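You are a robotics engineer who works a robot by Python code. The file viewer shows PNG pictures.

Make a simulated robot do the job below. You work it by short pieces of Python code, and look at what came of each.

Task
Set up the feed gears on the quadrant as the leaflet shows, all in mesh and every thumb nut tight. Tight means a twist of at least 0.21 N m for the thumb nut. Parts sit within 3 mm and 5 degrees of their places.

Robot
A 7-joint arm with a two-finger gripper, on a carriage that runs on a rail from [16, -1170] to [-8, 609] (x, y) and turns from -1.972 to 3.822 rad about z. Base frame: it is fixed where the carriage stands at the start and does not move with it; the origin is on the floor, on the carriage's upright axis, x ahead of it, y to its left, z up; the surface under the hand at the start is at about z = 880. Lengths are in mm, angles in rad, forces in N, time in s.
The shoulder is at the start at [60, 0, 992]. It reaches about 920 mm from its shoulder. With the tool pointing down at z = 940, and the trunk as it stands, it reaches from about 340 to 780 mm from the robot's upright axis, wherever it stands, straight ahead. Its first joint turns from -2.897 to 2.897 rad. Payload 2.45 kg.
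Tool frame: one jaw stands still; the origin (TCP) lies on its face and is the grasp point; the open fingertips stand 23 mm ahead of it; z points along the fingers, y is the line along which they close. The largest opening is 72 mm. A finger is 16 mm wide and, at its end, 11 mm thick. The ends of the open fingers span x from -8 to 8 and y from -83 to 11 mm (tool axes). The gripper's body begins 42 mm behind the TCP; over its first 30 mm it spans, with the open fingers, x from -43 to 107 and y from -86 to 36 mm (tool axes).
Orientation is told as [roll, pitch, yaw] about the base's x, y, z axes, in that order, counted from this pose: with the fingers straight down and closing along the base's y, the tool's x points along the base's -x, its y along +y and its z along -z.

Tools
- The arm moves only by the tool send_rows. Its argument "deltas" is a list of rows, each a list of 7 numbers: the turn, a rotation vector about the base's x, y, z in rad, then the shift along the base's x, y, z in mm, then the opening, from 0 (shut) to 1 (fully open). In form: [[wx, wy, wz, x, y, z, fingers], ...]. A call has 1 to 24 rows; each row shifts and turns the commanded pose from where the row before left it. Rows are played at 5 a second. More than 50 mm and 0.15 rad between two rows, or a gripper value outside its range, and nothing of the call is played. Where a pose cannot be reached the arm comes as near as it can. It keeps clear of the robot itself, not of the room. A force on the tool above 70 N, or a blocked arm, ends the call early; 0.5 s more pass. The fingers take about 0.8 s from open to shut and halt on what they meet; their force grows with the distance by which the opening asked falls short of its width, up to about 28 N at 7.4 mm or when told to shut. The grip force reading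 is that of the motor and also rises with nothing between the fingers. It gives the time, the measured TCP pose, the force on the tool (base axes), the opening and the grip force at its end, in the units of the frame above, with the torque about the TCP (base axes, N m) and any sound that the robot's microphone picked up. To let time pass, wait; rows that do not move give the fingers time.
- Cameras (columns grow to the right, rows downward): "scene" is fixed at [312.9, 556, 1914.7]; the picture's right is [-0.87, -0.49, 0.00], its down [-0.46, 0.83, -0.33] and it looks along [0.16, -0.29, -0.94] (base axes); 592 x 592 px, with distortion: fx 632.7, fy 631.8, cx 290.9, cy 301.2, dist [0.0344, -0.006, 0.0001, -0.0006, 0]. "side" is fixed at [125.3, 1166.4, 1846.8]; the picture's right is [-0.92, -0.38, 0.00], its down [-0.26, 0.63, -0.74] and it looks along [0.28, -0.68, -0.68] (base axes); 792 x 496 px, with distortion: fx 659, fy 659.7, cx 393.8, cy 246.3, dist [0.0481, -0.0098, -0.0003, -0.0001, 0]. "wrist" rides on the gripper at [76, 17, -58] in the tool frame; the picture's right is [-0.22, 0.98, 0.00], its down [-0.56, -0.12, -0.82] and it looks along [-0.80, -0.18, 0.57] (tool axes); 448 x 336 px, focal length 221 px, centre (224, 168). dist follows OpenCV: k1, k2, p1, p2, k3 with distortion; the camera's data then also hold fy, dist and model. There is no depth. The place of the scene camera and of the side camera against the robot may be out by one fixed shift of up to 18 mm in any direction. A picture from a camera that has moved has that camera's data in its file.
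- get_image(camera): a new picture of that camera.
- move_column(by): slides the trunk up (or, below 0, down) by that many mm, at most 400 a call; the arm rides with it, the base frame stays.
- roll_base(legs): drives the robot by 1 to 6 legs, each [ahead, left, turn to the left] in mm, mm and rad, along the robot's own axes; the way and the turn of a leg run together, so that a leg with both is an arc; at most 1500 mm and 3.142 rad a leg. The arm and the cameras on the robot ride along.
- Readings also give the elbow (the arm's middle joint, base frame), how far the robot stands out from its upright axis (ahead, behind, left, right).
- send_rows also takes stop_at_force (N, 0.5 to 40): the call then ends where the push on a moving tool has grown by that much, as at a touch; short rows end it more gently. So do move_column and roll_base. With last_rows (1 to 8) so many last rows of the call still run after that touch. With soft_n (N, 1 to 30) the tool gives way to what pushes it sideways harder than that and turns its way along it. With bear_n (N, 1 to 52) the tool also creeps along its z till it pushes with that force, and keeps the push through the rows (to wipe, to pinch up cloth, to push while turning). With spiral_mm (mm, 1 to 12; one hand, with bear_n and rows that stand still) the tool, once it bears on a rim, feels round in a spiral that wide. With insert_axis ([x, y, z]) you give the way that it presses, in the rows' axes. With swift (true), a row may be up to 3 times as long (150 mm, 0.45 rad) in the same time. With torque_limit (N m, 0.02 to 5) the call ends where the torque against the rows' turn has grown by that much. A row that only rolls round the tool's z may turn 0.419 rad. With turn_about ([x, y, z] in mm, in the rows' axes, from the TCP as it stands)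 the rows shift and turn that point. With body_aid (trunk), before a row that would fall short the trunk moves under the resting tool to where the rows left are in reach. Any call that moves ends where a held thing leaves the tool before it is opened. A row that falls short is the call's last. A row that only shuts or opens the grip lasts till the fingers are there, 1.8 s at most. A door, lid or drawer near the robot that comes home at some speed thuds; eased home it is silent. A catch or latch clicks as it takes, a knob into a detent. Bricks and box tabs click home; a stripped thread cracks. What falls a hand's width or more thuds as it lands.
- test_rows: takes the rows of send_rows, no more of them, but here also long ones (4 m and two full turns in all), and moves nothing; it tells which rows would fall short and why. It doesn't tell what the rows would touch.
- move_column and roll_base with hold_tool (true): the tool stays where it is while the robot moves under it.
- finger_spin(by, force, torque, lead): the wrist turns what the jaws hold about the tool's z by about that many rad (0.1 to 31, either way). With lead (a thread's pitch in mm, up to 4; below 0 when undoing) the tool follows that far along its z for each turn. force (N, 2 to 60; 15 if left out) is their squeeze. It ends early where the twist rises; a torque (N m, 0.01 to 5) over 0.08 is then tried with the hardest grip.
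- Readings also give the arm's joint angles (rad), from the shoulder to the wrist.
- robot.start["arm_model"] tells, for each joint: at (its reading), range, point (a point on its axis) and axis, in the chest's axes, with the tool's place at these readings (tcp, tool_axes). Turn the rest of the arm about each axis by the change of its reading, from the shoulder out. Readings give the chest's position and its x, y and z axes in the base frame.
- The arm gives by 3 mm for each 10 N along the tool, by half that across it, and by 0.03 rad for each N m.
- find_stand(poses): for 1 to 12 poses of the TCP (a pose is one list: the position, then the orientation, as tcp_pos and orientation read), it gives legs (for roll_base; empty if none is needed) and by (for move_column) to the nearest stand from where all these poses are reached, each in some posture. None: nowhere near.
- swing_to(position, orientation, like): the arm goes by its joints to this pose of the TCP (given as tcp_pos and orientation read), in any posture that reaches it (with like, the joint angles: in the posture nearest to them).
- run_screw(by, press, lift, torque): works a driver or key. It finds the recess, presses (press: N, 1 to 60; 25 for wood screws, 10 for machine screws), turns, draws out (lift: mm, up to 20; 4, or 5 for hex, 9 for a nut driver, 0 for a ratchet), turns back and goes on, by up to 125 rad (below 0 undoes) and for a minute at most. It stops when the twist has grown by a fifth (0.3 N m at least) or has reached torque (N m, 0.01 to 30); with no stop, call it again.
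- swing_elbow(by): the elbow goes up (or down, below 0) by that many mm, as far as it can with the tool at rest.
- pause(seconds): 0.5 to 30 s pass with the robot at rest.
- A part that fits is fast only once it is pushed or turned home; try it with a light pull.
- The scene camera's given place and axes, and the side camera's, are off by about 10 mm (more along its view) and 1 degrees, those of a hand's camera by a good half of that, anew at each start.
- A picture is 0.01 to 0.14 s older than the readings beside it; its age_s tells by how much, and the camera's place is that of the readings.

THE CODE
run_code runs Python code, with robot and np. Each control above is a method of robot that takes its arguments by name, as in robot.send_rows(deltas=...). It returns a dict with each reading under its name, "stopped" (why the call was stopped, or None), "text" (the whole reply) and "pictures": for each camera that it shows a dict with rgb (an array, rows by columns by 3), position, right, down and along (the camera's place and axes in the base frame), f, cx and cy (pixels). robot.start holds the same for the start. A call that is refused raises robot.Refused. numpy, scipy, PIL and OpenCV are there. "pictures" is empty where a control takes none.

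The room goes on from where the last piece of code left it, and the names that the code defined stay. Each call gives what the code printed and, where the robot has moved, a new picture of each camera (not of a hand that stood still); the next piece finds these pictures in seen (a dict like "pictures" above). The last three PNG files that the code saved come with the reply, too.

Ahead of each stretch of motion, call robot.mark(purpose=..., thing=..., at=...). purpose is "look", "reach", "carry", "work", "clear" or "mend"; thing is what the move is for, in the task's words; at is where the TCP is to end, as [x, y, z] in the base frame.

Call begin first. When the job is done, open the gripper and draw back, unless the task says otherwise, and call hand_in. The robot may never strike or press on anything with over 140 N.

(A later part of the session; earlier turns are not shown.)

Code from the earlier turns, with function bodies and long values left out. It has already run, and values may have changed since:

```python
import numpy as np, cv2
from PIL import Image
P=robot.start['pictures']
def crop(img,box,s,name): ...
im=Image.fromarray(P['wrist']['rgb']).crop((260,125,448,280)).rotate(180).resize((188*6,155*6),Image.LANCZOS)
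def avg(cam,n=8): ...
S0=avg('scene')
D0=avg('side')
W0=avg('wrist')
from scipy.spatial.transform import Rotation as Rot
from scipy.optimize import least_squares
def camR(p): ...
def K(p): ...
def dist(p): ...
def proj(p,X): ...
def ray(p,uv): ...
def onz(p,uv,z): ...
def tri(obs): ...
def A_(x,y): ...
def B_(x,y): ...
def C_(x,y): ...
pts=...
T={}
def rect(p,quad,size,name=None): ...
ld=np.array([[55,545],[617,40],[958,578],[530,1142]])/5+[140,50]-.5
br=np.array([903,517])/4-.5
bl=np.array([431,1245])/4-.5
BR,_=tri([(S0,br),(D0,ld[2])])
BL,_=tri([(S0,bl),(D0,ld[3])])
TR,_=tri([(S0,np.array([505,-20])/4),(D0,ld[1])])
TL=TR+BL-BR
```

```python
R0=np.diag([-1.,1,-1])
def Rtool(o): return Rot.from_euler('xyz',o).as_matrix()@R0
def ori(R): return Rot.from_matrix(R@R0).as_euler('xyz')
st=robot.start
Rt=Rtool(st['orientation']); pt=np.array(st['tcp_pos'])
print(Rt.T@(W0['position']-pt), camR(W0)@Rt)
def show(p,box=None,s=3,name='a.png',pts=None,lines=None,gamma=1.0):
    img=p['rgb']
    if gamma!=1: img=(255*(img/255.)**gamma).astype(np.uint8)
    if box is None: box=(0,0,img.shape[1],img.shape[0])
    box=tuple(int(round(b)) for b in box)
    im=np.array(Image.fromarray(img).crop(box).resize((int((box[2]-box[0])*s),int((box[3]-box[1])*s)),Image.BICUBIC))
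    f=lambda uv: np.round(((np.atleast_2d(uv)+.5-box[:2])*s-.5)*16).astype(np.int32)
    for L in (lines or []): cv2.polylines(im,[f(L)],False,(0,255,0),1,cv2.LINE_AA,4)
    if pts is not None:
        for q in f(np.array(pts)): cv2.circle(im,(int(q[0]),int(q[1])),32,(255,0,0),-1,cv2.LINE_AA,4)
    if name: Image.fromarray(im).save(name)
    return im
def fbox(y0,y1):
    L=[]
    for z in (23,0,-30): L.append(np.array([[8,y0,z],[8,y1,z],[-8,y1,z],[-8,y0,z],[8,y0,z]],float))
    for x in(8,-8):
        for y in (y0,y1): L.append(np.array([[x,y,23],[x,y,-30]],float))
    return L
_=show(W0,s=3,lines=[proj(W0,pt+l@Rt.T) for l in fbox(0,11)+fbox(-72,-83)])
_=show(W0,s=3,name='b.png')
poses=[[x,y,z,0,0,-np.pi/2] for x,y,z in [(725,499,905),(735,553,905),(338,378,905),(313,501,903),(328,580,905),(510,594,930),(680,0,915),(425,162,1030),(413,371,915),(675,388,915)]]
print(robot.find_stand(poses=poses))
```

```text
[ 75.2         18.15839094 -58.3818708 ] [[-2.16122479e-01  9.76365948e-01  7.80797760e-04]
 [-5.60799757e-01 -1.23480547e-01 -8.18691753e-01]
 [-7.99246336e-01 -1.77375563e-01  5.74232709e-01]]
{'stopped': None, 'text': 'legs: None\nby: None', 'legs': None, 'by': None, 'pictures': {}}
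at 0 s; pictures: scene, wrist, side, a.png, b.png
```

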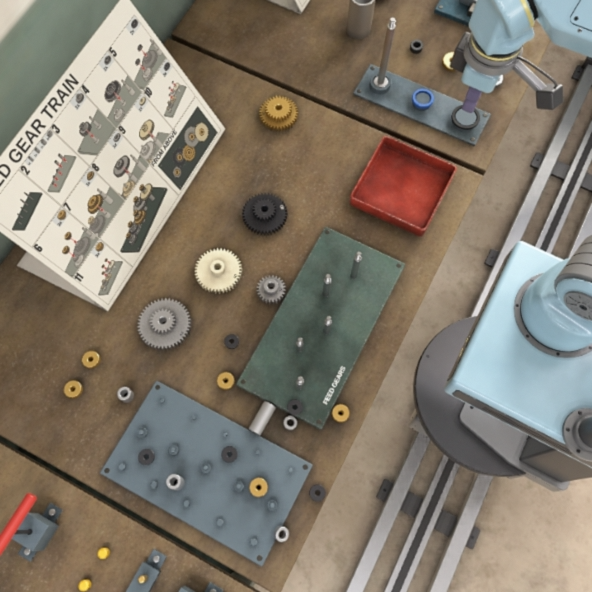

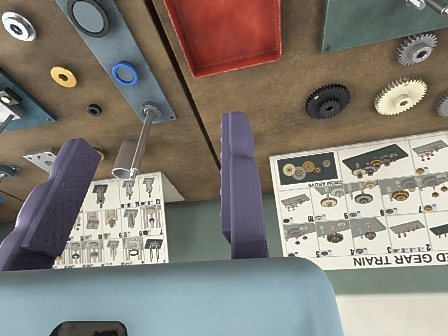

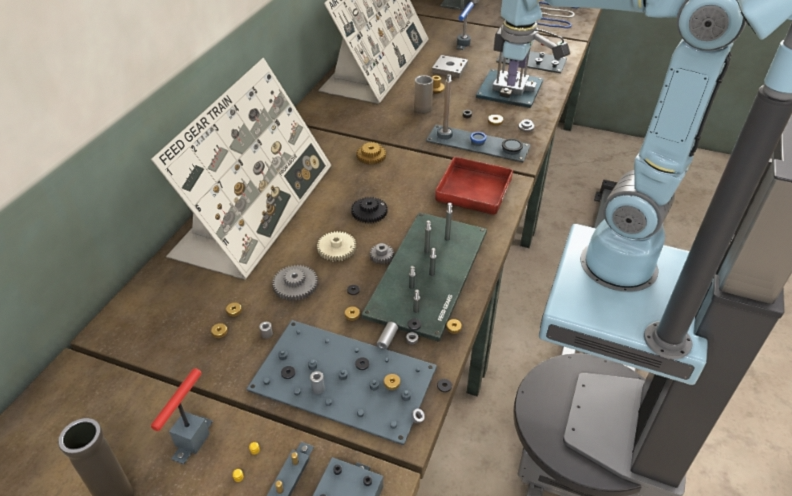

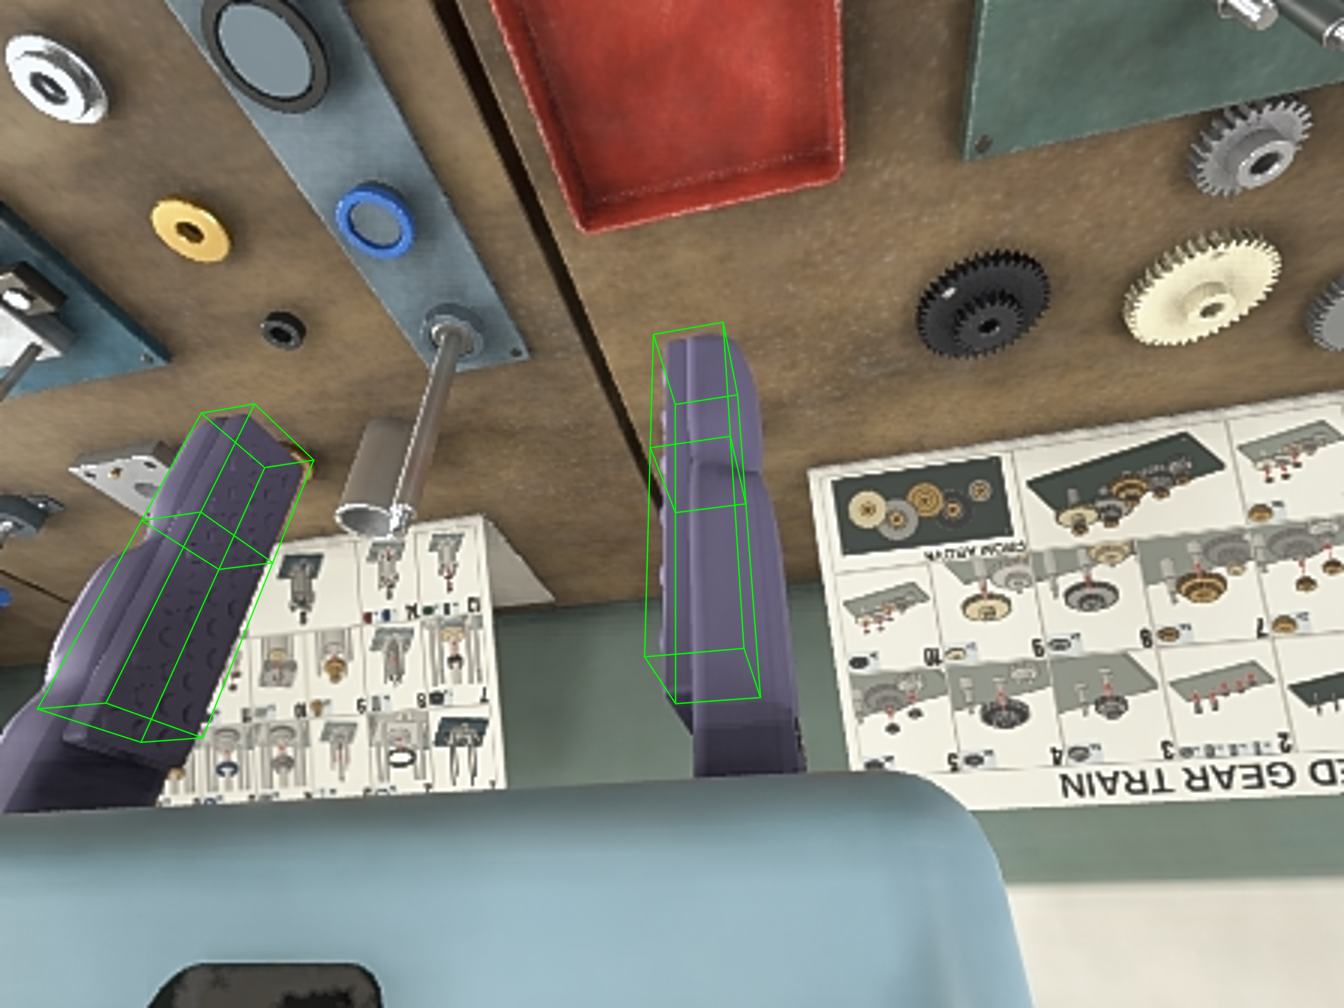

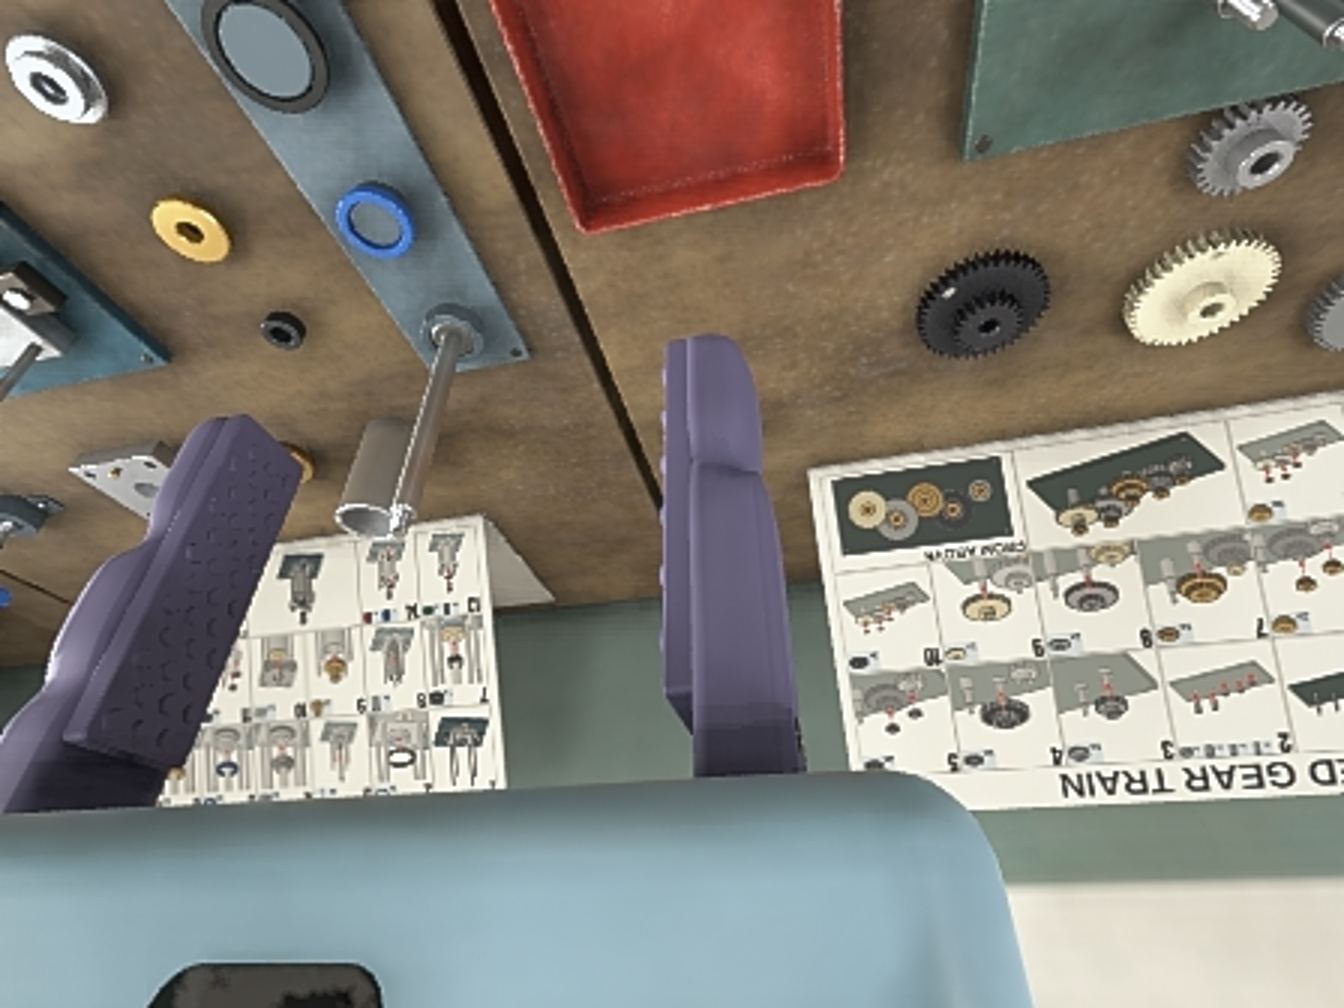

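```python
for i in range(3):
    r=robot.get_image(camera='wrist'); p=r['pictures']['wrist']; print(r.keys(),{k:v for k,v in p.items() if k!='rgb'})
print(robot.start['text'])
h=-np.pi/2
for nm,L in {'studs':[(425,162,1030),(413,371,915),(440,318,915)],'near':[(338,378,905),(313,501,903),(328,580,905),(425,162,1030),(413,371,915)],'far':[(725,499,905),(735,553,905),(425,162,1030),(413,371,915)],
 'mid':[(338,378,905),(313,501,903),(328,580,905),(425,162,1030),(413,371,915),(510,594,930),(680,0,915),(675,388,915),(655,520,915)]}.items():
    print(nm,robot.find_stand(poses=[[*q,0,0,h] for q in L])['text'])
```

```text
dict_keys(['stopped', 'text', 'taken', 'pictures']) {'position': array([ 287. ,  -32.2, 1259.9]), 'right': array([2.161e-01, 9.763e-01, 2.000e-04]), 'down': array([ 0.5608, -0.1243,  0.8186]), 'along': array([ 0.7992, -0.1768, -0.5744]), 'f': 221.4, 'cx': 224.0, 'cy': 168.0, 'age_s': 0.023}
dict_keys(['stopped', 'text', 'taken', 'pictures']) {'position': array([ 287. ,  -32.2, 1259.9]), 'right': array([2.161e-01, 9.763e-01, 2.000e-04]), 'down': array([ 0.5608, -0.1243,  0.8186]), 'along': array([ 0.7992, -0.1768, -0.5744]), 'f': 221.4, 'cx': 224.0, 'cy': 168.0, 'age_s': 0.023}
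dict_keys(['stopped', 'text', 'taken', 'pictures']) {'position': array([ 287. ,  -32.2, 1259.9]), 'right': array([2.161e-01, 9.763e-01, 2.000e-04]), 'down': array([ 0.5608, -0.1243,  0.8186]), 'along': array([ 0.7992, -0.1768, -0.5744]), 'f': 221.4, 'cx': 224.0, 'cy': 168.0, 'age_s': 0.023}
clock: 0.0
tcp_pos: [362.2, -50.3, 1201.5]
orientation: [0.001, 0.0, 0.0]
contact_force: [-0.2, -0.6, 1.1]
ft_torque: [0.01, 0.07, -0.01]
opening: 72.1
grasp_force: 0.1
joint angles: [0.185, -0.14, 0.019, 1.878, -0.508, 1.681, -0.677]
elbow: [42.7, 1.6, 1398.6]
trunk travel left (down, up): [-475.0, 115.0]
robot x, y, heading: [-2.7, -2.4, 0.001]
stands out: [427.0, 228.0, 821.0, 1382.0]
chest position: [1.1, -0.7, 991.3]
chest axes: [[1.0, 0.0, 0.0], [0.0, 1.0, 0.0], [0.0, 0.0, 1.0]]
studs legs: []
by: 0.0
near legs: [[-0.9, 69.9, 0.0]]
by: 0.0
far legs: [[-6.1, 449.9, 0.0]]
by: 100.0
mid legs: [[-3.1, 229.0, 0.0]]
by: 100.0
at 0 s; pictures: scene, wrist, side
```

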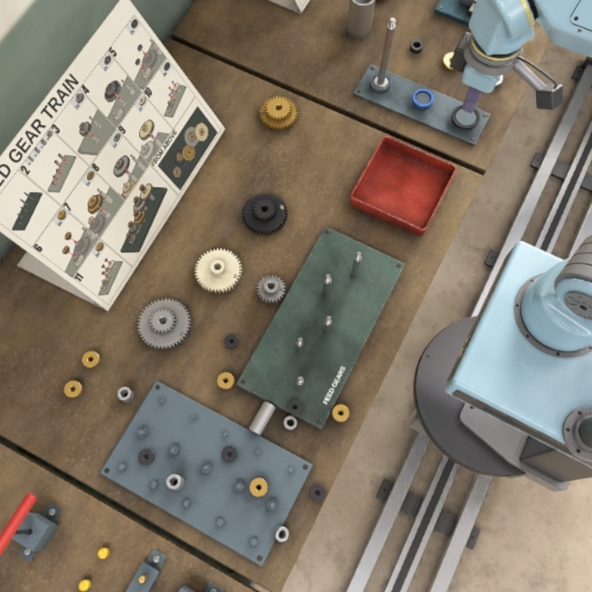

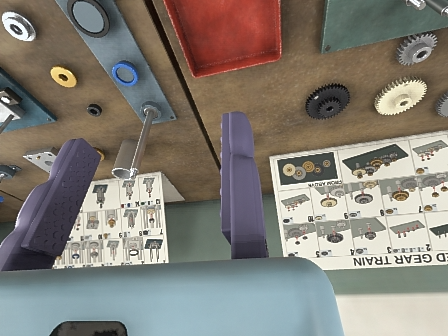

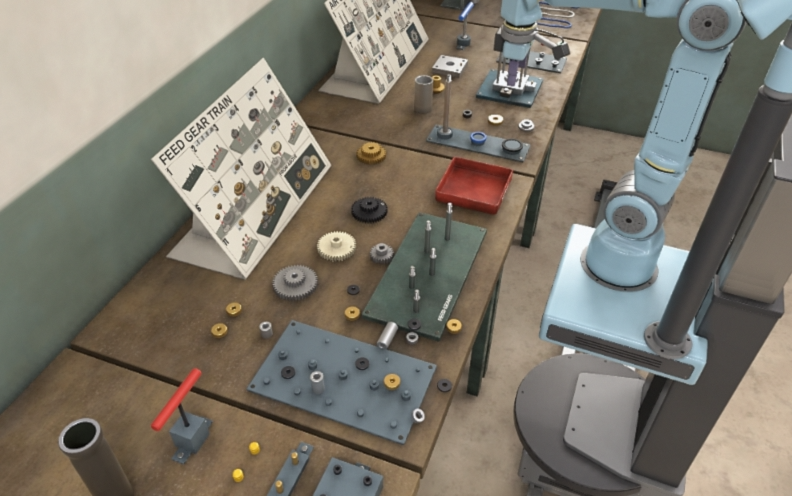

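```python
def W_(x,y,s=3,box=(0,0)): return np.array([x/s-.5+box[0],y/s-.5+box[1]])
def adj(p,d):
    q=dict(p); R=camR(p)@Rot.from_rotvec(d[3:6]).as_matrix().T
    q['right'],q['down'],q['along']=R; q['position']=p['position']+d[:3]; return q
obs={k:{'S':a,'D':b} for k,(a,b) in pts.items()}
for k,v in {'q4':(983,143),'gblack':(988,326),'gwhite':(1212,309),'gsmall':(1267,163)}.items(): obs[k]['W']=W_(*v)
obs['BR']={'S':br,'D':ld[2],'W':W_(808,468)}
obs['scr']={'S':B_(955,44),'W':W_(517,353)}
obs['ring']={'S':B_(1212,72),'W':W_(373,221),'D':np.array([478,136.3])}
obs['gbrass']={'S':B_(634,109),'D':np.array([371.3,146.5])}
obs['BL']={'S':bl,'D':ld[3]}
cams0={'S':S0,'D':D0,'W':W0}
names=list(obs)
X0=np.array([tri([(cams0[c],u) for c,u in obs[k].items()])[0] for k in names])
groups=[['q1','q2','q3','q4'],['b1','b2','b3','b4'],['nutA','nutB','nutC','nutD'],['wA','wE'],['BR','BL'],['gblack','ggrey','gbrass']]
def res(x):
    c={n:adj(cams0[n],x[6*i:6*i+6]) for i,n in enumerate('SDW')}; X=x[21:].reshape(-1,3); sh=x[18:21]; r=[]
    for k,Xk in zip(names,X):
        for n,u in obs[k].items(): r+=list((proj(c[n],Xk)[0]-u)/(0.3 if k[0]!='s' or k[1]=='p' else 1))
    r+=list((x[0:3]-sh)/7)+list(x[3:6]/.012)+list((x[6:9]-sh)/7)+list(x[9:12]/.012)+list(x[12:15]/3)+list(x[15:18]/.007)+list(sh/10)
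    for g in groups:
        z=np.array([X[names.index(k),2] for k in g]); r+=list((z-z.mean())/.3)
    r.append((X[names.index('wA'),2]-884)/5)
    return np.array(r)
s=least_squares(res,np.r_[np.zeros(21),X0.ravel()],x_scale=np.r_[[1,1,1,.001,.001,.001]*3,np.ones(3+X0.size)],loss='soft_l1')
print(s.cost,s.x[:21].round(4))
S1=adj(S0,s.x[:6]); D1=adj(D0,s.x[6:12])
T={k:X for k,X in zip(names,s.x[21:].reshape(-1,3))}
for k in T: print(k,T[k].round(1))
AM=robot.start['arm_model']; qa=np.array(AM['at']); qr=np.array(AM['range'])
def fk(q,allp=False):
    R=np.eye(3);t=np.zeros(3);Ps=[]
    for i in range(7):
        p=np.array(AM['point'][i]);a=np.array(AM['axis'][i]);a=a/np.linalg.norm(a)
        Ps.append(R@p+t)
        Ri=Rot.from_rotvec(a*(q[i]-qa[i])).as_matrix(); t=t+R@(p-Ri@p); R=R@Ri
    o=(R@np.array(AM['tcp'])+t,R@np.array(AM['tool_axes']).T)
    return o+(np.array(Ps),) if allp else o
def ik(p,R,chest,q0):
    def f(q):
        a,b=fk(q); return np.r_[a+chest-p,300*Rot.from_matrix(b@R.T).as_rotvec(),0.5*(q-q0)]
    s=least_squares(f,np.clip(q0,qr[:,0]+1e-3,qr[:,1]-1e-3),bounds=(qr[:,0],qr[:,1])); return s.x,np.linalg.norm(s.fun[:6])
```

```text
10.08212764226817 [-1.35390e+00  3.63310e+00  1.88808e+01 -5.70000e-03 -4.90000e-03
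 -8.60000e-03 -9.99100e-01 -9.67900e-01  9.76820e+00  4.90000e-03
  1.00000e-03 -5.30000e-03  8.47000e-02 -9.31000e-02 -1.77760e+00
 -3.90000e-03 -6.00000e-04  3.80000e-03 -9.45500e-01  1.03760e+00
  1.12834e+01]
nutA [735.3 489.2 898.2]
nutB [732.1 545.  898.2]
nutC [518.3 412.9 898.2]
nutD [325.8 369.3 898.2]
nutE [385.5 534.2 903.4]
wA [546.6 347.4 886.7]
wB [396.1 396.7 901.1]
wC [452.4 512.8 894.3]
wD [566.9 579.3 893.6]
wE [301.1 496.6 886.7]
sp3 [650.4 511.6 907.5]
sp4 [501.2 590.1 926.7]
sp1 [390.8 421.8 891.9]
sp2 [319.7 576.7 895.7]
gblack [616.  108.  908.2]
gwhite [632.4 246.6 907.8]
gsmall [532.4 233.2 908.4]
ggrey [662.8 376.  908.3]
q1 [492.4 400.5 896.5]
q2 [349.9 398.4 896.5]
q3 [354.8  87.5 896.5]
q4 [497.1  89.5 896.5]
b1 [614.  475.4 889. ]
b2 [336.8 471.7 889. ]
b3 [334.1 623.  889. ]
b4 [611.7 626.7 889. ]
s1top [405.6 361.7 951.4]
s2top [436.  306.  951.8]
s3top [411.3 254.3 963.6]
s4top [443.7 196.5 978.9]
s5top [415.6 143.4 993.2]
BR [772.3 -15.1 887.6]
scr [ 584.6 -213.5  893.6]
ring [ 465.2 -250.1  903.8]
gbrass [699.1 -95.6 908.4]
BL [762.5 403.5 887.7]
at 0 s; pictures: none, as the robot has not moved
```

```python
def RT(yaw,tilt=0.):
    # tilt>0: camera side up
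    return Rot.from_euler('z',yaw).as_matrix()@Rot.from_euler('y',tilt).as_matrix()@R0
print(RT(0,.3).round(2))
ch=np.array([-2,200,991.])
q=qa.copy()
for nm,p,R in [('sp1',(401,422,908),RT(h)),('s1',(416,362,920),RT(h)),('sp2',(315,587,910),RT(0,-.35)),('s2',(446,306,920),RT(h)),('sp3',(660,512,915),RT(h)),('s3',(421,254,990),RT(h)),('sp4',(511,590,930),RT(h)),('s4',(454,196,1030),RT(h)),
  ('sp5',(450,465,905),RT(h,-.35)),('s5',(426,135,1040),RT(h,1.22)),('s5',(426,135,945),RT(h,1.22)),('s5b',(426,135,945),RT(h-.6,1.22)),('brass',(723,-96,920),RT(h)),('brass0',(699,-72,920),RT(0)),('nutD',(340,369,910),RT(h)),('wE',(313,497,907),RT(h))]:
    q,e=ik(np.array(p),R,ch,qa); print(nm,q.round(2),round(e,2))
print(onz(S1,[(352,197),(385,137),(455,167),(423,230)],918).round(0))
LOG=[]
def log(r,tag=''):
    global last
    last=r
    print(tag,'stop:',r['stopped'],'tcp',r['tcp_pos'],'ori',r['orientation'],'F',r['contact_force'],'T',r['ft_torque'],'open',r['opening'],'g',r['grasp_force'],'t',r['clock'])
    extra=[l for l in r['text'].split('\n') if l.split(':')[0] not in robot.start]
    if extra: print('   ',extra)
    return r
V={}
def snap(name,n=4):
    p=avg('wrist',n); p['tcp']=np.array(last['tcp_pos']); p['Rt']=Rtool(last['orientation']); p['q']=np.array(last['joint angles']); p['open']=last['opening']; V[name]=p; return p
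last=robot.start; snap('start')
robot.mark(purpose='reach',thing='short spacer',at=[401,422,908])
r=log(robot.roll_base(legs=[[-2.7,200,0]])); print(r['text'])
_=show(snap('roll'),s=3)
```

```text
[[-0.96  0.   -0.3 ]
 [ 0.    1.    0.  ]
 [ 0.3   0.   -0.96]]
sp1 [-0.99  0.48 -0.53  2.15  0.24  0.71  1.55] 0.0
s1 [-0.81  0.42 -0.48  2.19  0.15  0.7   1.48] 0.0
sp2 [-1.43  0.52 -0.42  2.08 -0.38  0.49  1.18] 0.01
s2 [-0.66  0.43 -0.48  2.16  0.16  0.72  1.31] 0.0
sp3 [-0.61  1.02 -0.33  0.94 -0.12  1.45  1.48] 0.0
s3 [-0.28  0.2  -0.15  2.19 -0.19  0.88  1.44] 0.0
sp4 [-0.96  0.8  -0.44  1.4   0.03  1.2   1.69] 0.0
s4 [-0.13  0.2  -0.16  2.04 -0.25  1.06  1.23] 0.0
sp5 [-1.13  0.72 -0.64  1.8  -0.15  1.09  1.76] 0.0
s5 [ 0.38  0.46 -0.24  2.05  0.25  2.07 -0.23] 0.0
s5 [ 0.39  0.66 -0.23  2.09  0.37  1.89 -0.35] 0.0
s5b [ 0.32  0.58 -0.4   2.41  0.95  1.74 -0.36] 0.0
brass [ 0.4   1.33 -0.15  0.21 -0.49  1.95  0.5 ] 1.83
brass0 [ 0.41  1.07  0.03  0.78 -0.48  1.54 -0.84] 0.0
nutD [-0.94  0.33 -0.47  2.4   0.19  0.54  1.63] 0.01
wE [-1.3   0.46 -0.54  2.21  0.26  0.67  1.84] 0.01
[[ 484.   16.  918.]
 [ 487. -126.  918.]
 [ 347. -129.  918.]
 [ 344.   15.  918.]]
 stop: None tcp [360.4, 148.9, 1200.4] ori [0.001, 0.0, 0.005] F [0.2, 0.0, 0.1] T [0.03, 0.01, -0.02] open 72.1 g 0.0 t 1.8
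clock: 1.8
tcp_pos: [360.4, 148.9, 1200.4]
orientation: [0.001, 0.0, 0.005]
contact_force: [0.2, 0.0, 0.1]
ft_torque: [0.03, 0.01, -0.02]
opening: 72.1
grasp_force: 0.0
joint angles: [0.185, -0.14, 0.017, 1.88, -0.508, 1.681, -0.677]
elbow: [37.5, 200.7, 1401.2]
trunk travel left (down, up): [-475.0, 115.0]
robot x, y, heading: [-2.7, 196.9, 0.005]
stands out: [427.0, 228.0, 623.0, 1579.0]
chest position: [-3.1, 196.6, 992.2]
chest axes: [[1.0, 0.0056, 0.0], [-0.0056, 1.0, -0.0001], [0.0, 0.0001, 1.0]]
at 2 s; pictures: scene, wrist, side, a.png
```

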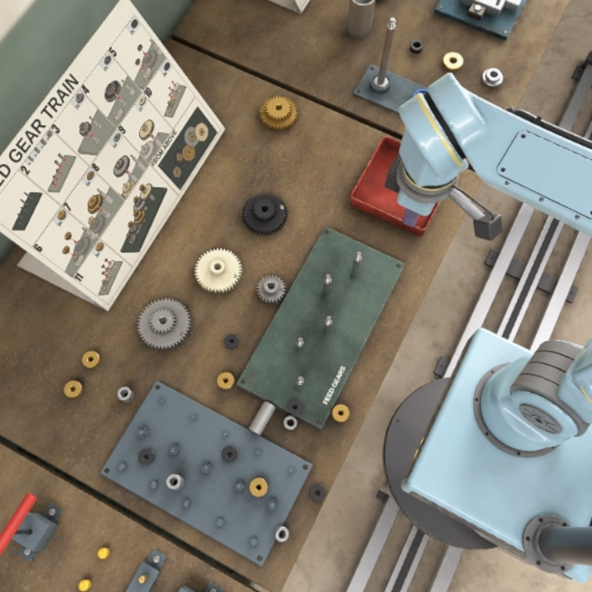

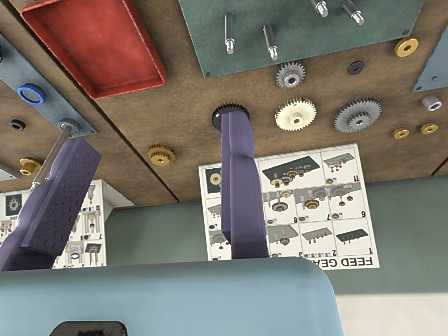

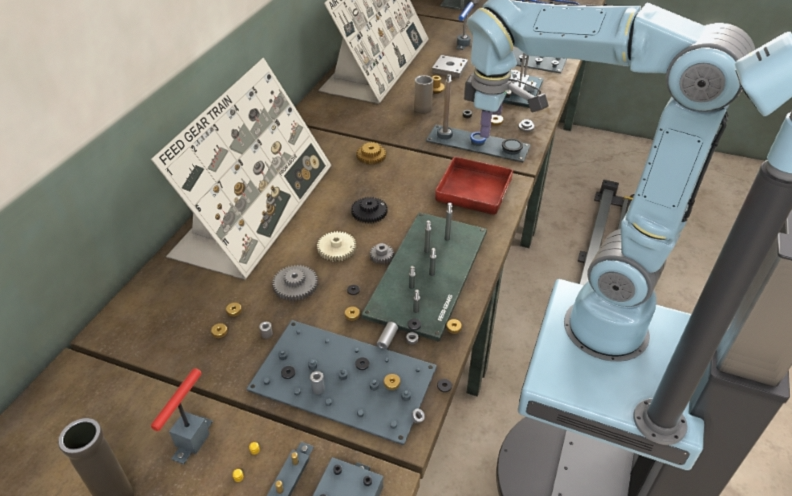

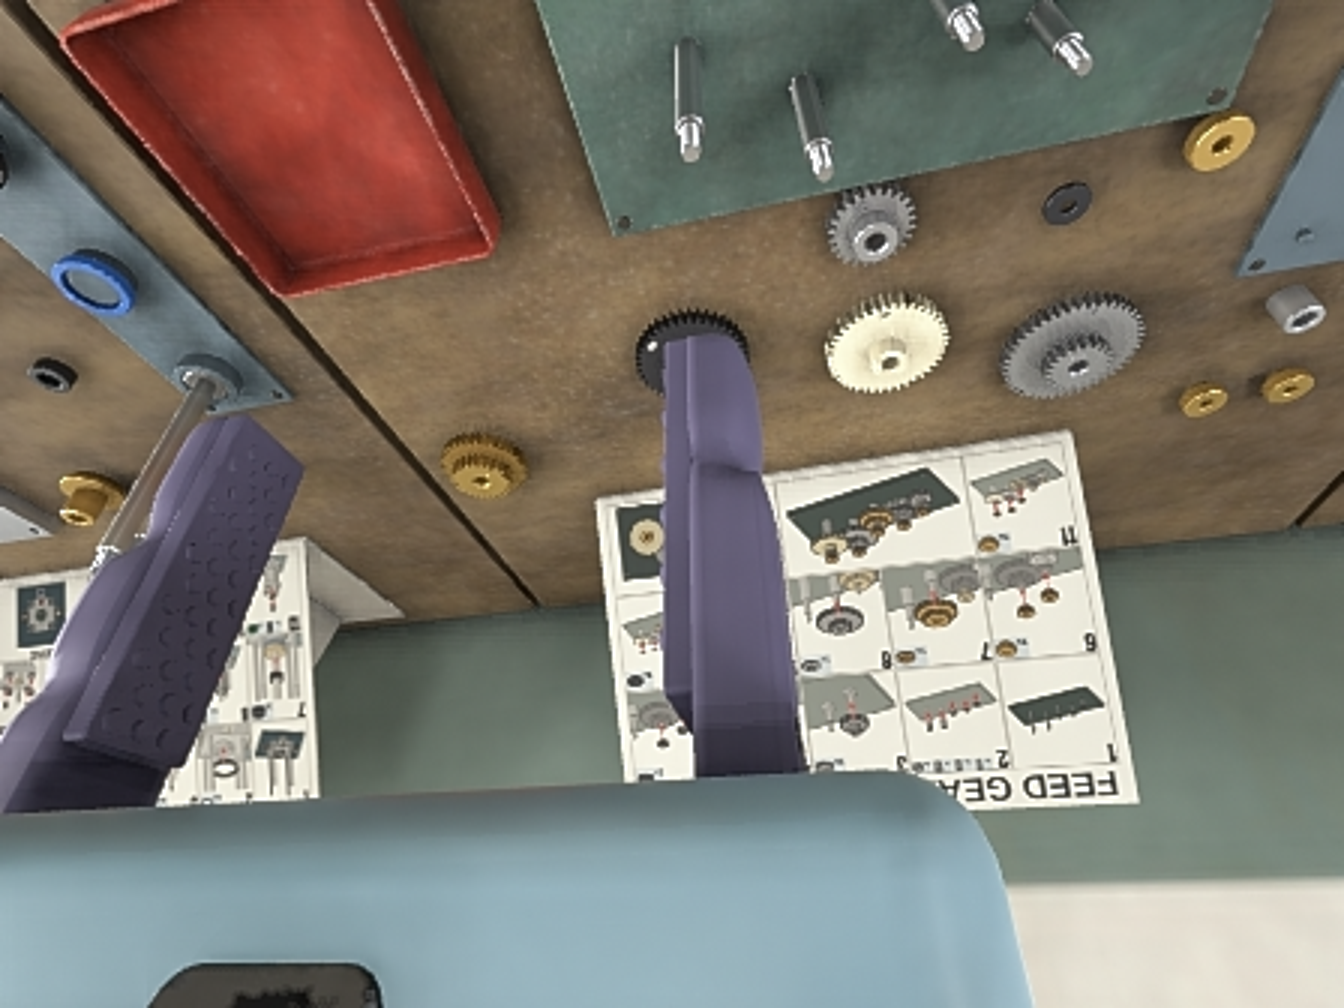

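```python
cmd={'p':np.array(last['tcp_pos']),'R':RT(0.005),'g':1.0}
def plan(wps,v=36,w=0.12,blend=30,n=None,ease=True,rot_span=None):
    """wps: list of (pos, R or None). Rounded polyline, eased. Returns list of poses"""
    P=[cmd['p'].copy()];Rs=[cmd['R']]
    for p,R in wps: P.append(np.array(p,float)); Rs.append(Rs[-1] if R is None else R)
    Z=[np.r_[P[i],i] for i in range(len(P))]
    pts=[Z[0]]
    for i in range(1,len(Z)-1):
        la=np.linalg.norm(P[i]-P[i-1]);lb=np.linalg.norm(P[i+1]-P[i])
        fa=min(blend/max(la,1e-6),.5 if i>1 else .6);fb=min(blend/max(lb,1e-6),.5 if i<len(Z)-2 else .6)
        a=Z[i]+(Z[i-1]-Z[i])*fa;b=Z[i]+(Z[i+1]-Z[i])*fb
        pts+=list(np.linspace(pts[-1],a,30)[1:])
        pts+=[(1-t)**2*a+2*t*(1-t)*Z[i]+t*t*b for t in np.linspace(0,1,20)[1:]]
    pts+=list(np.linspace(pts[-1],Z[-1],30)[1:]); pts=np.array(pts)
    from scipy.spatial.transform import Slerp
    sl=Slerp(np.arange(len(Rs)),Rot.from_matrix(np.array(Rs))); Rr=sl(np.clip(pts[:,3],0,len(Rs)-1))
    ds=np.maximum(np.linalg.norm(np.diff(pts[:,:3],axis=0),axis=1)/v,(Rr[1:]*Rr[:-1].inv()).magnitude()/w)+1e-9
    s=np.r_[0,np.cumsum(ds)]
    if n is None: n=max(1,int(np.ceil(s[-1]+(1.6 if ease and s[-1]>.3 else 0))))
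    wt=np.ones(n)
    if ease and n>=3:
        wt[0]=.5;wt[-1]=.35
        if n>=5: wt[-2]=.75
    u=np.cumsum(wt)/wt.sum()*s[-1]
    out=[]
    for x in u:
        z=np.array([np.interp(x,s,pts[:,j]) for j in range(4)]); out.append((z[:3],sl(np.clip(z[3],0,len(Rs)-1)).as_matrix()))
    return out
def torows(poses,g=None,gat=0):
    p,R=cmd['p'],cmd['R'];rows=[]
    for i,(a,b) in enumerate(poses):
        rows.append([*Rot.from_matrix(b@R.T).as_rotvec(),*(a-p),(g/72 if (g is not None and i>=gat) else cmd['g'])]); p,R=a,b
    return [[float(x) for x in r] for r in rows]
def go(wps,g=None,gat=0,tag='',test=True,kw={},**k):
    poses=plan(wps,**k); rows=torows(poses,g,gat)
    assert len(rows)<=24,len(rows)
    if test:
        t=robot.test_rows(deltas=rows)['text']
        if test=='only': print(len(rows),t); return
        if 'short' in t and 'no row' not in t.lower() and 'none' not in t.lower(): raise Exception(t)
    r=log(robot.send_rows(deltas=rows,**kw),tag)
    cmd['g']=rows[-1][6]
    if r['stopped']: cmd['p']=np.array(r['tcp_pos']); cmd['R']=Rtool(r['orientation']) if kw.get('torque_limit') else poses[-1][1]
    else: cmd['p'],cmd['R']=poses[-1]
    print('    meas-cmd',(np.array(r['tcp_pos'])-cmd['p']).round(1),Rot.from_matrix(Rtool(r['orientation'])@cmd['R'].T).as_rotvec().round(4),'q',r['joint angles'])
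    return r
go([((400,400,1110),RT(h)),((402,422,1040),None)],g=36,gat=3,test='only')
```

```text
17 every row is in reach
at 2 s; pictures: scene, wrist, side
```

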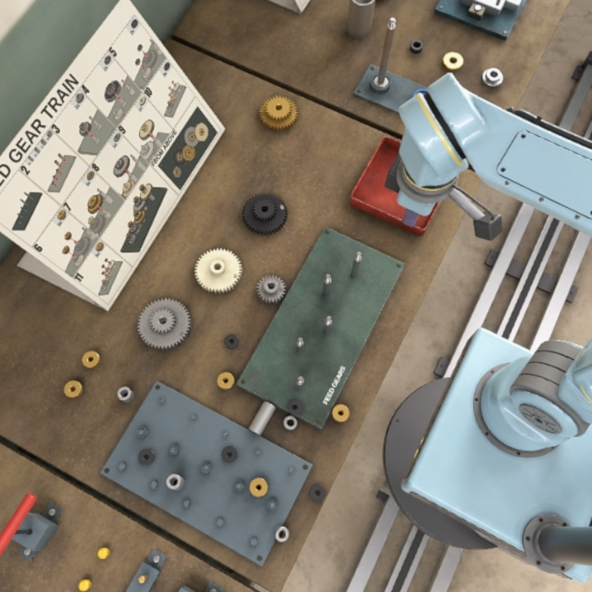

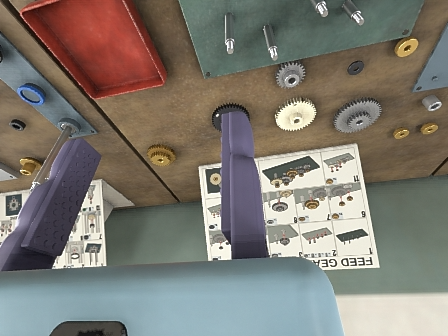

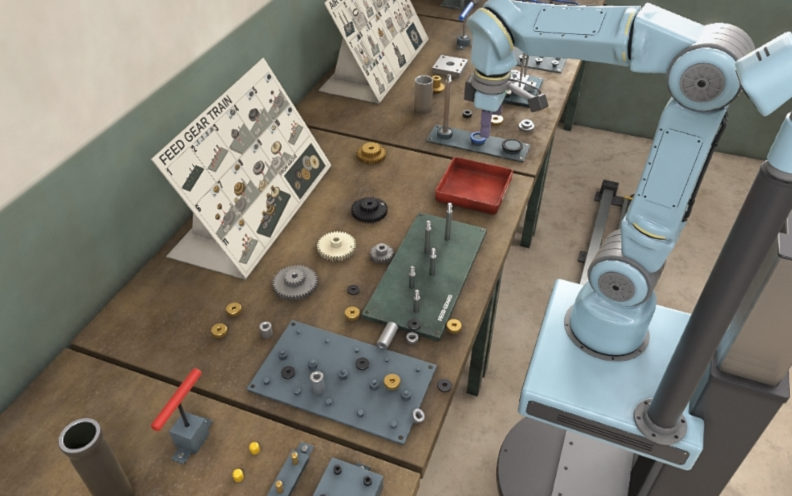

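```python
def go(wps,g=None,gat=0,tag='',test=True,kw={},**k):
    poses=plan(wps,**k); rows=torows(poses,g,gat)
    assert len(rows)<=24,len(rows)
    if test:
        t=robot.test_rows(deltas=rows)['text']
        if test=='only': print(len(rows),t); return
        if 'every row is in reach' not in t: raise Exception(t)
    r=log(robot.send_rows(deltas=rows,**kw),tag)
    cmd['g']=rows[-1][6]
    if r['stopped']: cmd['p']=np.array(r['tcp_pos']); cmd['R']=Rtool(r['orientation']) if kw.get('torque_limit') else poses[-1][1]
    else: cmd['p'],cmd['R']=poses[-1]
    print('    meas-cmd',(np.array(r['tcp_pos'])-cmd['p']).round(1),Rot.from_matrix(Rtool(r['orientation'])@cmd['R'].T).as_rotvec().round(4),'q',r['joint angles'])
    return r
r=go([((400,410,1090),RT(h)),((402,422,1005),None)],g=34,gat=3)
_=show(snap('h1'),s=3)
for k,p in V.items(): print(k,(p['Rt'].T@(p['position']-p['tcp'])).round(2),Rot.from_matrix((camR(p)@p['Rt'])@(camR(V['start'])@V['start']['Rt']).T).as_rotvec().round(4))
```

```text
stop: None tcp [402.0, 422.3, 1006.9] ori [-0.001, 0.002, -1.571] F [-0.9, -0.6, 0.3] T [-0.01, 0.0, -0.01] open 33.9 g 0.1 t 6.3
    ["joints allow a turn about the tool's z of: [1.047, -5.585]"]
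    meas-cmd [0.  0.3 1.9] [ 0.002   0.001  -0.0002] q [-0.204, 0.286, 0.436, 2.028, -0.424, 1.005, 2.035]
start [ 75.2   18.16 -58.38] [0. 0. 0.]
roll [ 75.21  19.04 -59.48] [ 0.0013  0.002  -0.0007]
h1 [ 75.32  18.23 -59.27] [ 0.0016  0.0012 -0.0009]
at 6 s; pictures: scene, wrist, side, a.png
```

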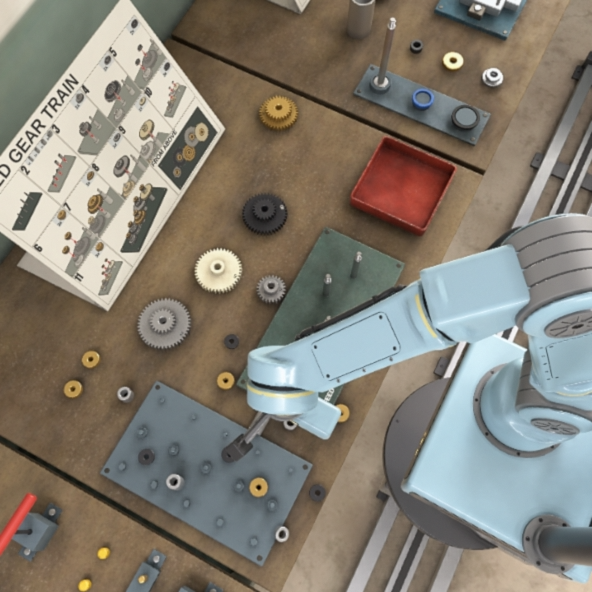

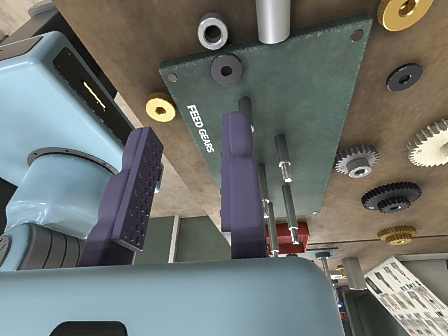

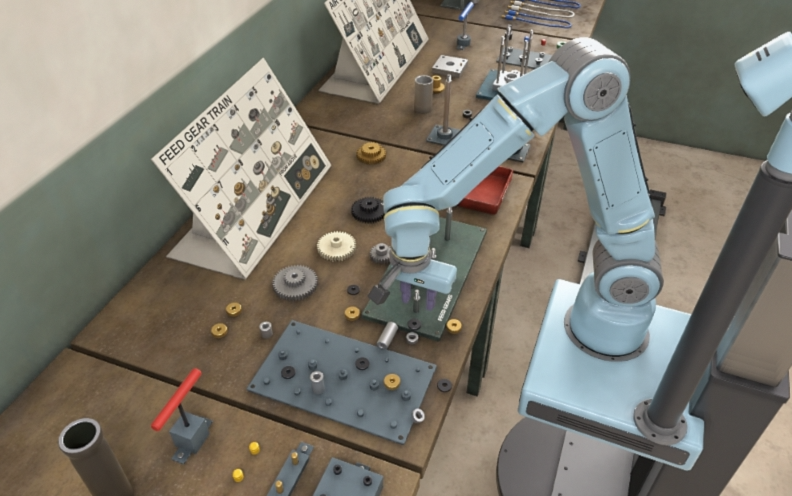

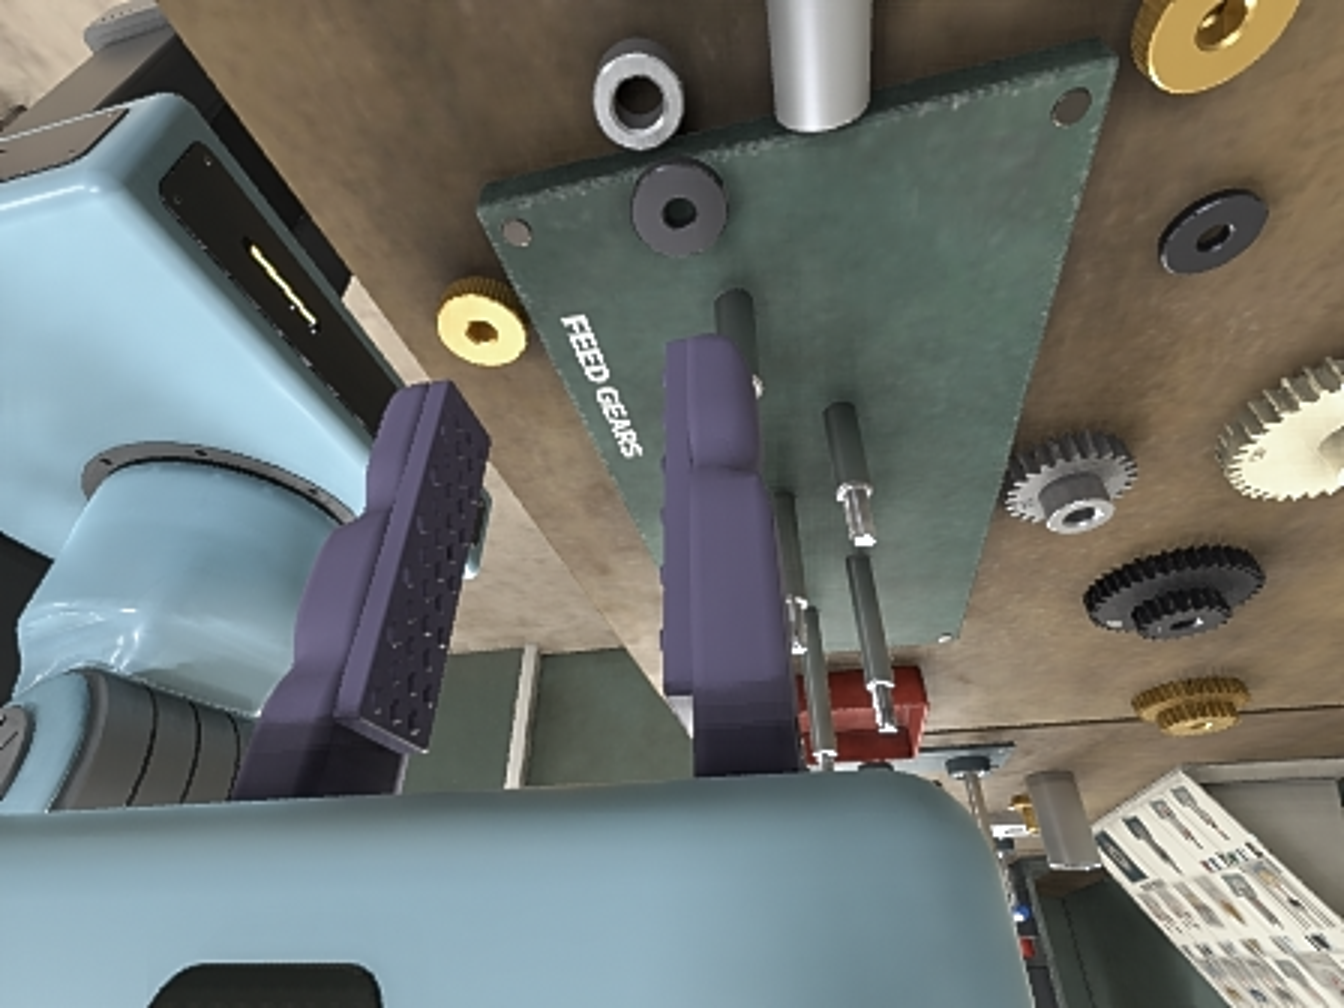

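```python
from scipy.ndimage import map_coordinates, gaussian_filter
def basis(n):
    n=np.array(n,float);n/=np.linalg.norm(n);a=np.array([1.,0,0])-n[0]*n;a/=np.linalg.norm(a);return a,np.cross(n,a),n
def circ(C,r,n=(0,0,1),th=None):
    a,b,n=basis(n); th=np.linspace(0,2*np.pi,73) if th is None else th
    return np.array(C)+r*(np.outer(np.cos(th),a)+np.outer(np.sin(th),b))
def edges(p,uv,nr,sr,mask=None):
    img=p['f32']; t=np.arange(-sr-1,sr+1.01,.25)
    G=uv[:,None,:]+t[None,:,None]*nr[:,None,:]
    prof=np.stack([map_coordinates(img[...,c],[G[...,1],G[...,0]],order=3,mode='nearest') for c in range(3)],-1)
    g=np.linalg.norm(prof[:,4:]-prof[:,:-4],axis=-1); tt=t[2:-2]
    gw=g*np.exp(-.5*(tt/(sr*1.0))**2)
    i=np.clip(gw.argmax(1),1,len(tt)-2);k=np.arange(len(uv))
    for _ in range(2): i=np.clip(i+(g[k,i+1]>g[k,i])*1-(g[k,i-1]>g[k,i])*1,1,len(tt)-2)
    a,b,c=g[k,i-1],g[k,i],g[k,i+1]; den=a-2*b+c; off=np.where(den<-1e-6,.5*(a-c)/np.minimum(den,-1e-6),0)
    d=tt[i]+.25*np.clip(off,-1,1); e=uv+d[:,None]*nr
    ok=(b>6)&(np.abs(d)<sr)&(e[:,0]>1)&(e[:,1]>1)&(e[:,0]<img.shape[1]-2)&(e[:,1]<img.shape[0]-2)
    if mask is not None: ok&=~mask[np.clip(e[:,1].round().astype(int),0,img.shape[0]-1),np.clip(e[:,0].round().astype(int),0,img.shape[1]-1)]
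    return e,ok,b
def fingermask(p):
    f=gaussian_filter(p['f32'],(1,1,0)); m=(f[...,2]-f[...,1]>9)&(f[...,0]-f[...,1]>1.5)
    m=cv2.morphologyEx(m.astype(np.uint8),cv2.MORPH_OPEN,np.ones((5,5),np.uint8))
    m[:105]=0; m[265:]=1
    return cv2.dilate(m,np.ones((5,5),np.uint8))>0
def fitc(p,C,rs,n=(0,0,1),sr=(3,2,1.5),freez=False,freer=True,arcs=None,mask=None,dzs=None):
    """concentric circles in a plane; returns centre, radii, rms, edge pts"""
    C=np.array(C,float);rs=np.array(rs,float);a,b,n=basis(n);dzs=dzs or [0]*len(rs)
    for s_ in sr:
        E=[]
        for j,r in enumerate(rs):
            th=np.linspace(0,2*np.pi,60,endpoint=False) if arcs is None or arcs[j] is None else np.radians(np.arange(arcs[j][0],arcs[j][1],5.))
            uv=proj(p,circ(C+dzs[j]*n,r,n,th));tg=proj(p,circ(C+dzs[j]*n,r,n,th+.01))-uv;nr=np.c_[tg[:,1],-tg[:,0]];nr/=np.linalg.norm(nr,axis=1)[:,None]
            e,ok,st=edges(p,uv,nr,s_,mask);E.append((th[ok],e[ok],nr[ok]))
        def un(x): return C+a*x[0]+b*x[1]+(n*x[2] if freez else 0),(rs+x[3:] if freer else rs)
        def f(x):
            c,r=un(x); return np.concatenate([((proj(p,circ(c+dzs[j]*n,r[j],n,th))-e)*nr).sum(1) for j,(th,e,nr) in enumerate(E) if len(th)]+[x*1e-2])
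        s=least_squares(f,np.zeros(3+len(rs)),loss='cauchy',f_scale=.35); C,rs=un(s.x)
    return C,rs,float(np.median(np.abs(s.fun[:-len(s.x)]))),np.concatenate([e for _,e,_ in E])
man={'roll':dict(q4=(624,222),q1=(1216,96),b1=(1257,265),gsmall=(876,242),gwhite=(888,362),ggrey=(1078,367),gbrass=(482,481),wA=(1068,205),nutC=(1221,143),nutA=(1205,400),nutB=(1289,386),sp3=(1304,316),BR=(597,498),BL=(1072,430),scr=(277,396),ring=(92,284),s5top=(691,154),s4top=(823,173),s3top=(973,43),s2top=(1081,68)),
'h1':dict(sp1=(638,100),wB=(680,212),q2=(517,233),q1=(1072,107),q4=(945,638),nutD=(481,332),nutC=(1221,22),wA=(1215,236),gsmall=(1080,515),gblack=(1183,622),gbrass=(1200,722),s2top=(864,540),s4top=(887,728))}
for k in obs:
    if 'W' in obs[k]: obs[k]['start']=obs[k].pop('W')
for v,d in man.items():
    for k,u in d.items(): obs[k][v]=W_(*u)
def adjw(p,d):
    # d in the camera's own frame
    R=camR(p); q=dict(p); q['right'],q['down'],q['along']=Rot.from_rotvec(d[3:6]).as_matrix().T@R; q['position']=p['position']+R.T@d[:3]; return q
def BA(verbose=True):
    global S1,D1,HE,T,DV
    names=[k for k in obs if len(obs[k])>1]; views=sorted({v for k in names for v in obs[k]}-{'S','D'})
    X0=np.array([T[k] for k in names]); nv=len(views); o=21+6*nv
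    idx={v:[i for i,k in enumerate(names) if v in obs[k]] for v in views+['S','D']}
    U={v:np.array([obs[names[i]][v] for i in idx[v]]) for v in idx}
    sg={v:np.array([SIG.get(names[i],.25) for i in idx[v]])[:,None] for v in idx}
    def cams(x):
        c={'S':adj(S0,x[:6]),'D':adj(D0,x[6:12])}
        for i,v in enumerate(views): c[v]=adj(adjw(V[v],x[12:18]),x[21+6*i:27+6*i])
        return c
    def res(x):
        c=cams(x);X=x[o:].reshape(-1,3);sh=x[18:21]
        r=[((proj(c[v],X[idx[v]])-U[v])/sg[v]).ravel() for v in idx]
        r+=[(x[0:3]-sh)/7,x[3:6]/.012,(x[6:9]-sh)/7,x[9:12]/.012,x[12:15]/3,x[15:18]/.007,sh/10,(x[21:o].reshape(-1,6)/VS).ravel()]
        for g in groups:
            z=np.array([X[names.index(k),2] for k in g]); r.append((z-z.mean())/.15)
        return np.concatenate(r)
    s=least_squares(res,np.r_[np.zeros(o),X0.ravel()],x_scale=np.r_[[1,1,1,.001,.001,.001]*3,1,1,1,[1,1,1,.001,.001,.001]*nv,np.ones(X0.size)],loss='soft_l1')
    c=cams(s.x);S1,D1=c['S'],c['D'];HE=s.x[12:18];DV={v:s.x[21+6*i:27+6*i] for i,v in enumerate(views)}
    for k,X in zip(names,s.x[o:].reshape(-1,3)): T[k]=X
    cov=np.linalg.inv(s.jac.T@s.jac)
    print('cost',s.cost,'n',len(s.fun),'HE',HE.round(4),'sd',np.sqrt(np.diag(cov))[12:18].round(4))
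    for v in views: print(v,DV[v].round(4))
    if verbose:
        for k in names: print(k,T[k].round(1),{v:round(float(np.linalg.norm(proj(c[v],T[k])[0]-u)),1) for v,u in obs[k].items()})
    return c
np.set_printoptions(suppress=True,linewidth=200)
SIG={k:1. for k in ['s1top','s2top','s3top','s4top','s5top']}; SIG.update(BR=.6,BL=.6,ring=.5)
VS=np.array([.4,.4,.4,.001,.001,.001])
CC=BA()
```

```text
cost 35.87957873714949 n 280 HE [ 1.4043 -0.2345  0.8767 -0.0009 -0.0012  0.0024] sd [1.1958 2.5813 2.016  0.0022 0.0032 0.0024]
h1 [ 0.0012 -0.0244 -0.0193  0.0002 -0.0002 -0.0007]
roll [-0.2242  0.0017 -0.0015  0.0001  0.0001  0.0008]
start [ 0.2098  0.0164  0.0086 -0.0003 -0.0003 -0.0001]
nutA [740.4 490.3 899. ] {'S': 0.2, 'D': 0.1, 'roll': 0.4}
nutB [737.5 546.  899. ] {'S': 0.1, 'D': 0.1, 'roll': 0.4}
nutC [523.3 415.  899. ] {'S': 0.1, 'D': 0.1, 'roll': 0.1, 'h1': 0.1}
nutD [330.5 372.2 899.1] {'S': 0.1, 'D': 0.3, 'h1': 0.1}
nutE [391.2 537.1 904.7] {'S': 0.1, 'D': 0.1}
wA [551.3 349.8 888.5] {'S': 0.2, 'D': 0.1, 'roll': 0.0, 'h1': 0.2}
wB [401.2 399.6 901.7] {'S': 0.1, 'D': 0.2, 'h1': 0.1}
wC [458.  515.3 895.6] {'S': 0.0, 'D': 0.0}
wD [572.7 581.2 894.8] {'S': 0.1, 'D': 0.1}
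wE [306.7 500.  888.5] {'S': 0.1, 'D': 0.1}
sp3 [655.9 512.9 907.4] {'S': 0.1, 'D': 0.3, 'roll': 0.4}
sp4 [507.1 592.3 928. ] {'S': 0.1, 'D': 0.1}
sp1 [396.2 424.6 892.1] {'S': 0.2, 'D': 0.3, 'h1': 0.1}
sp2 [325.6 579.9 897.1] {'S': 0.2, 'D': 0.2}
gblack [619.3 109.6 909.3] {'S': 0.1, 'D': 0.6, 'start': 0.2, 'h1': 0.0}
gwhite [636.5 248.2 908.9] {'S': 0.1, 'D': 0.1, 'start': 0.2, 'roll': 0.8}
gsmall [536.3 235.5 909.7] {'S': 0.2, 'D': 0.3, 'start': 0.1, 'roll': 0.2, 'h1': 0.1}
ggrey [667.6 377.6 909.4] {'S': 0.1, 'D': 0.1, 'roll': 0.6}
q1 [497.2 402.8 897.8] {'S': 0.1, 'D': 0.4, 'roll': 0.3, 'h1': 0.1}
q2 [355.2 401.3 897.7] {'S': 0.2, 'D': 0.3, 'h1': 0.1}
q3 [358.2  90.6 897.7] {'S': 0.1, 'D': 0.1}
q4 [499.9  91.7 897.8] {'S': 0.5, 'D': 0.1, 'start': 0.3, 'roll': 0.3, 'h1': 0.9}
b1 [619.2 477.2 890.5] {'S': 0.1, 'D': 0.1, 'roll': 0.2}
b2 [342.2 474.9 890.5] {'S': 0.1, 'D': 0.1}
b3 [340.3 626.1 890.5] {'S': 0.0, 'D': 0.0}
b4 [617.5 628.4 890.5] {'S': 0.0, 'D': 0.1}
s1top [410.4 364.5 952.6] {'S': 0.0, 'D': 0.0}
s2top [441.  308.1 952.9] {'S': 0.5, 'D': 0.3, 'roll': 0.2, 'h1': 0.2}
s3top [415.5 258.4 966.9] {'S': 0.4, 'D': 0.4, 'roll': 0.2}
s4top [447.2 199.1 980.9] {'S': 0.5, 'D': 0.3, 'roll': 0.3, 'h1': 0.4}
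s5top [419.5 146.6 995.1] {'S': 0.2, 'D': 0.2, 'roll': 0.2}
BR [774.9 -14.1 888.8] {'S': 0.0, 'D': 0.3, 'start': 0.5, 'roll': 0.2}
scr [ 586.9 -213.9  891.7] {'S': 0.1, 'start': 0.0, 'roll': 0.1}
ring [ 466.9 -250.5  901.1] {'S': 0.3, 'D': 0.6, 'start': 0.3, 'roll': 0.5}
gbrass [701.9 -93.8 909.4] {'S': 0.1, 'D': 0.9, 'roll': 0.1, 'h1': 0.4}
BL [767.1 404.6 888.8] {'S': 0.1, 'D': 0.2, 'roll': 0.2}
at 6 s; pictures: none, as the robot has not moved
```

```python
a=show(V['start'],box=(10,100,270,270),s=5.5,name='a.png',gamma=.6)
b=show(V['h1'],box=(90,100,270,270),s=7,name='b.png',gamma=.6)
_=show(V['h1'],box=(185,0,305,110),s=10,name='c.png',gamma=.8)
```

```text
at 6 s; pictures: a.png, b.png, c.png
```

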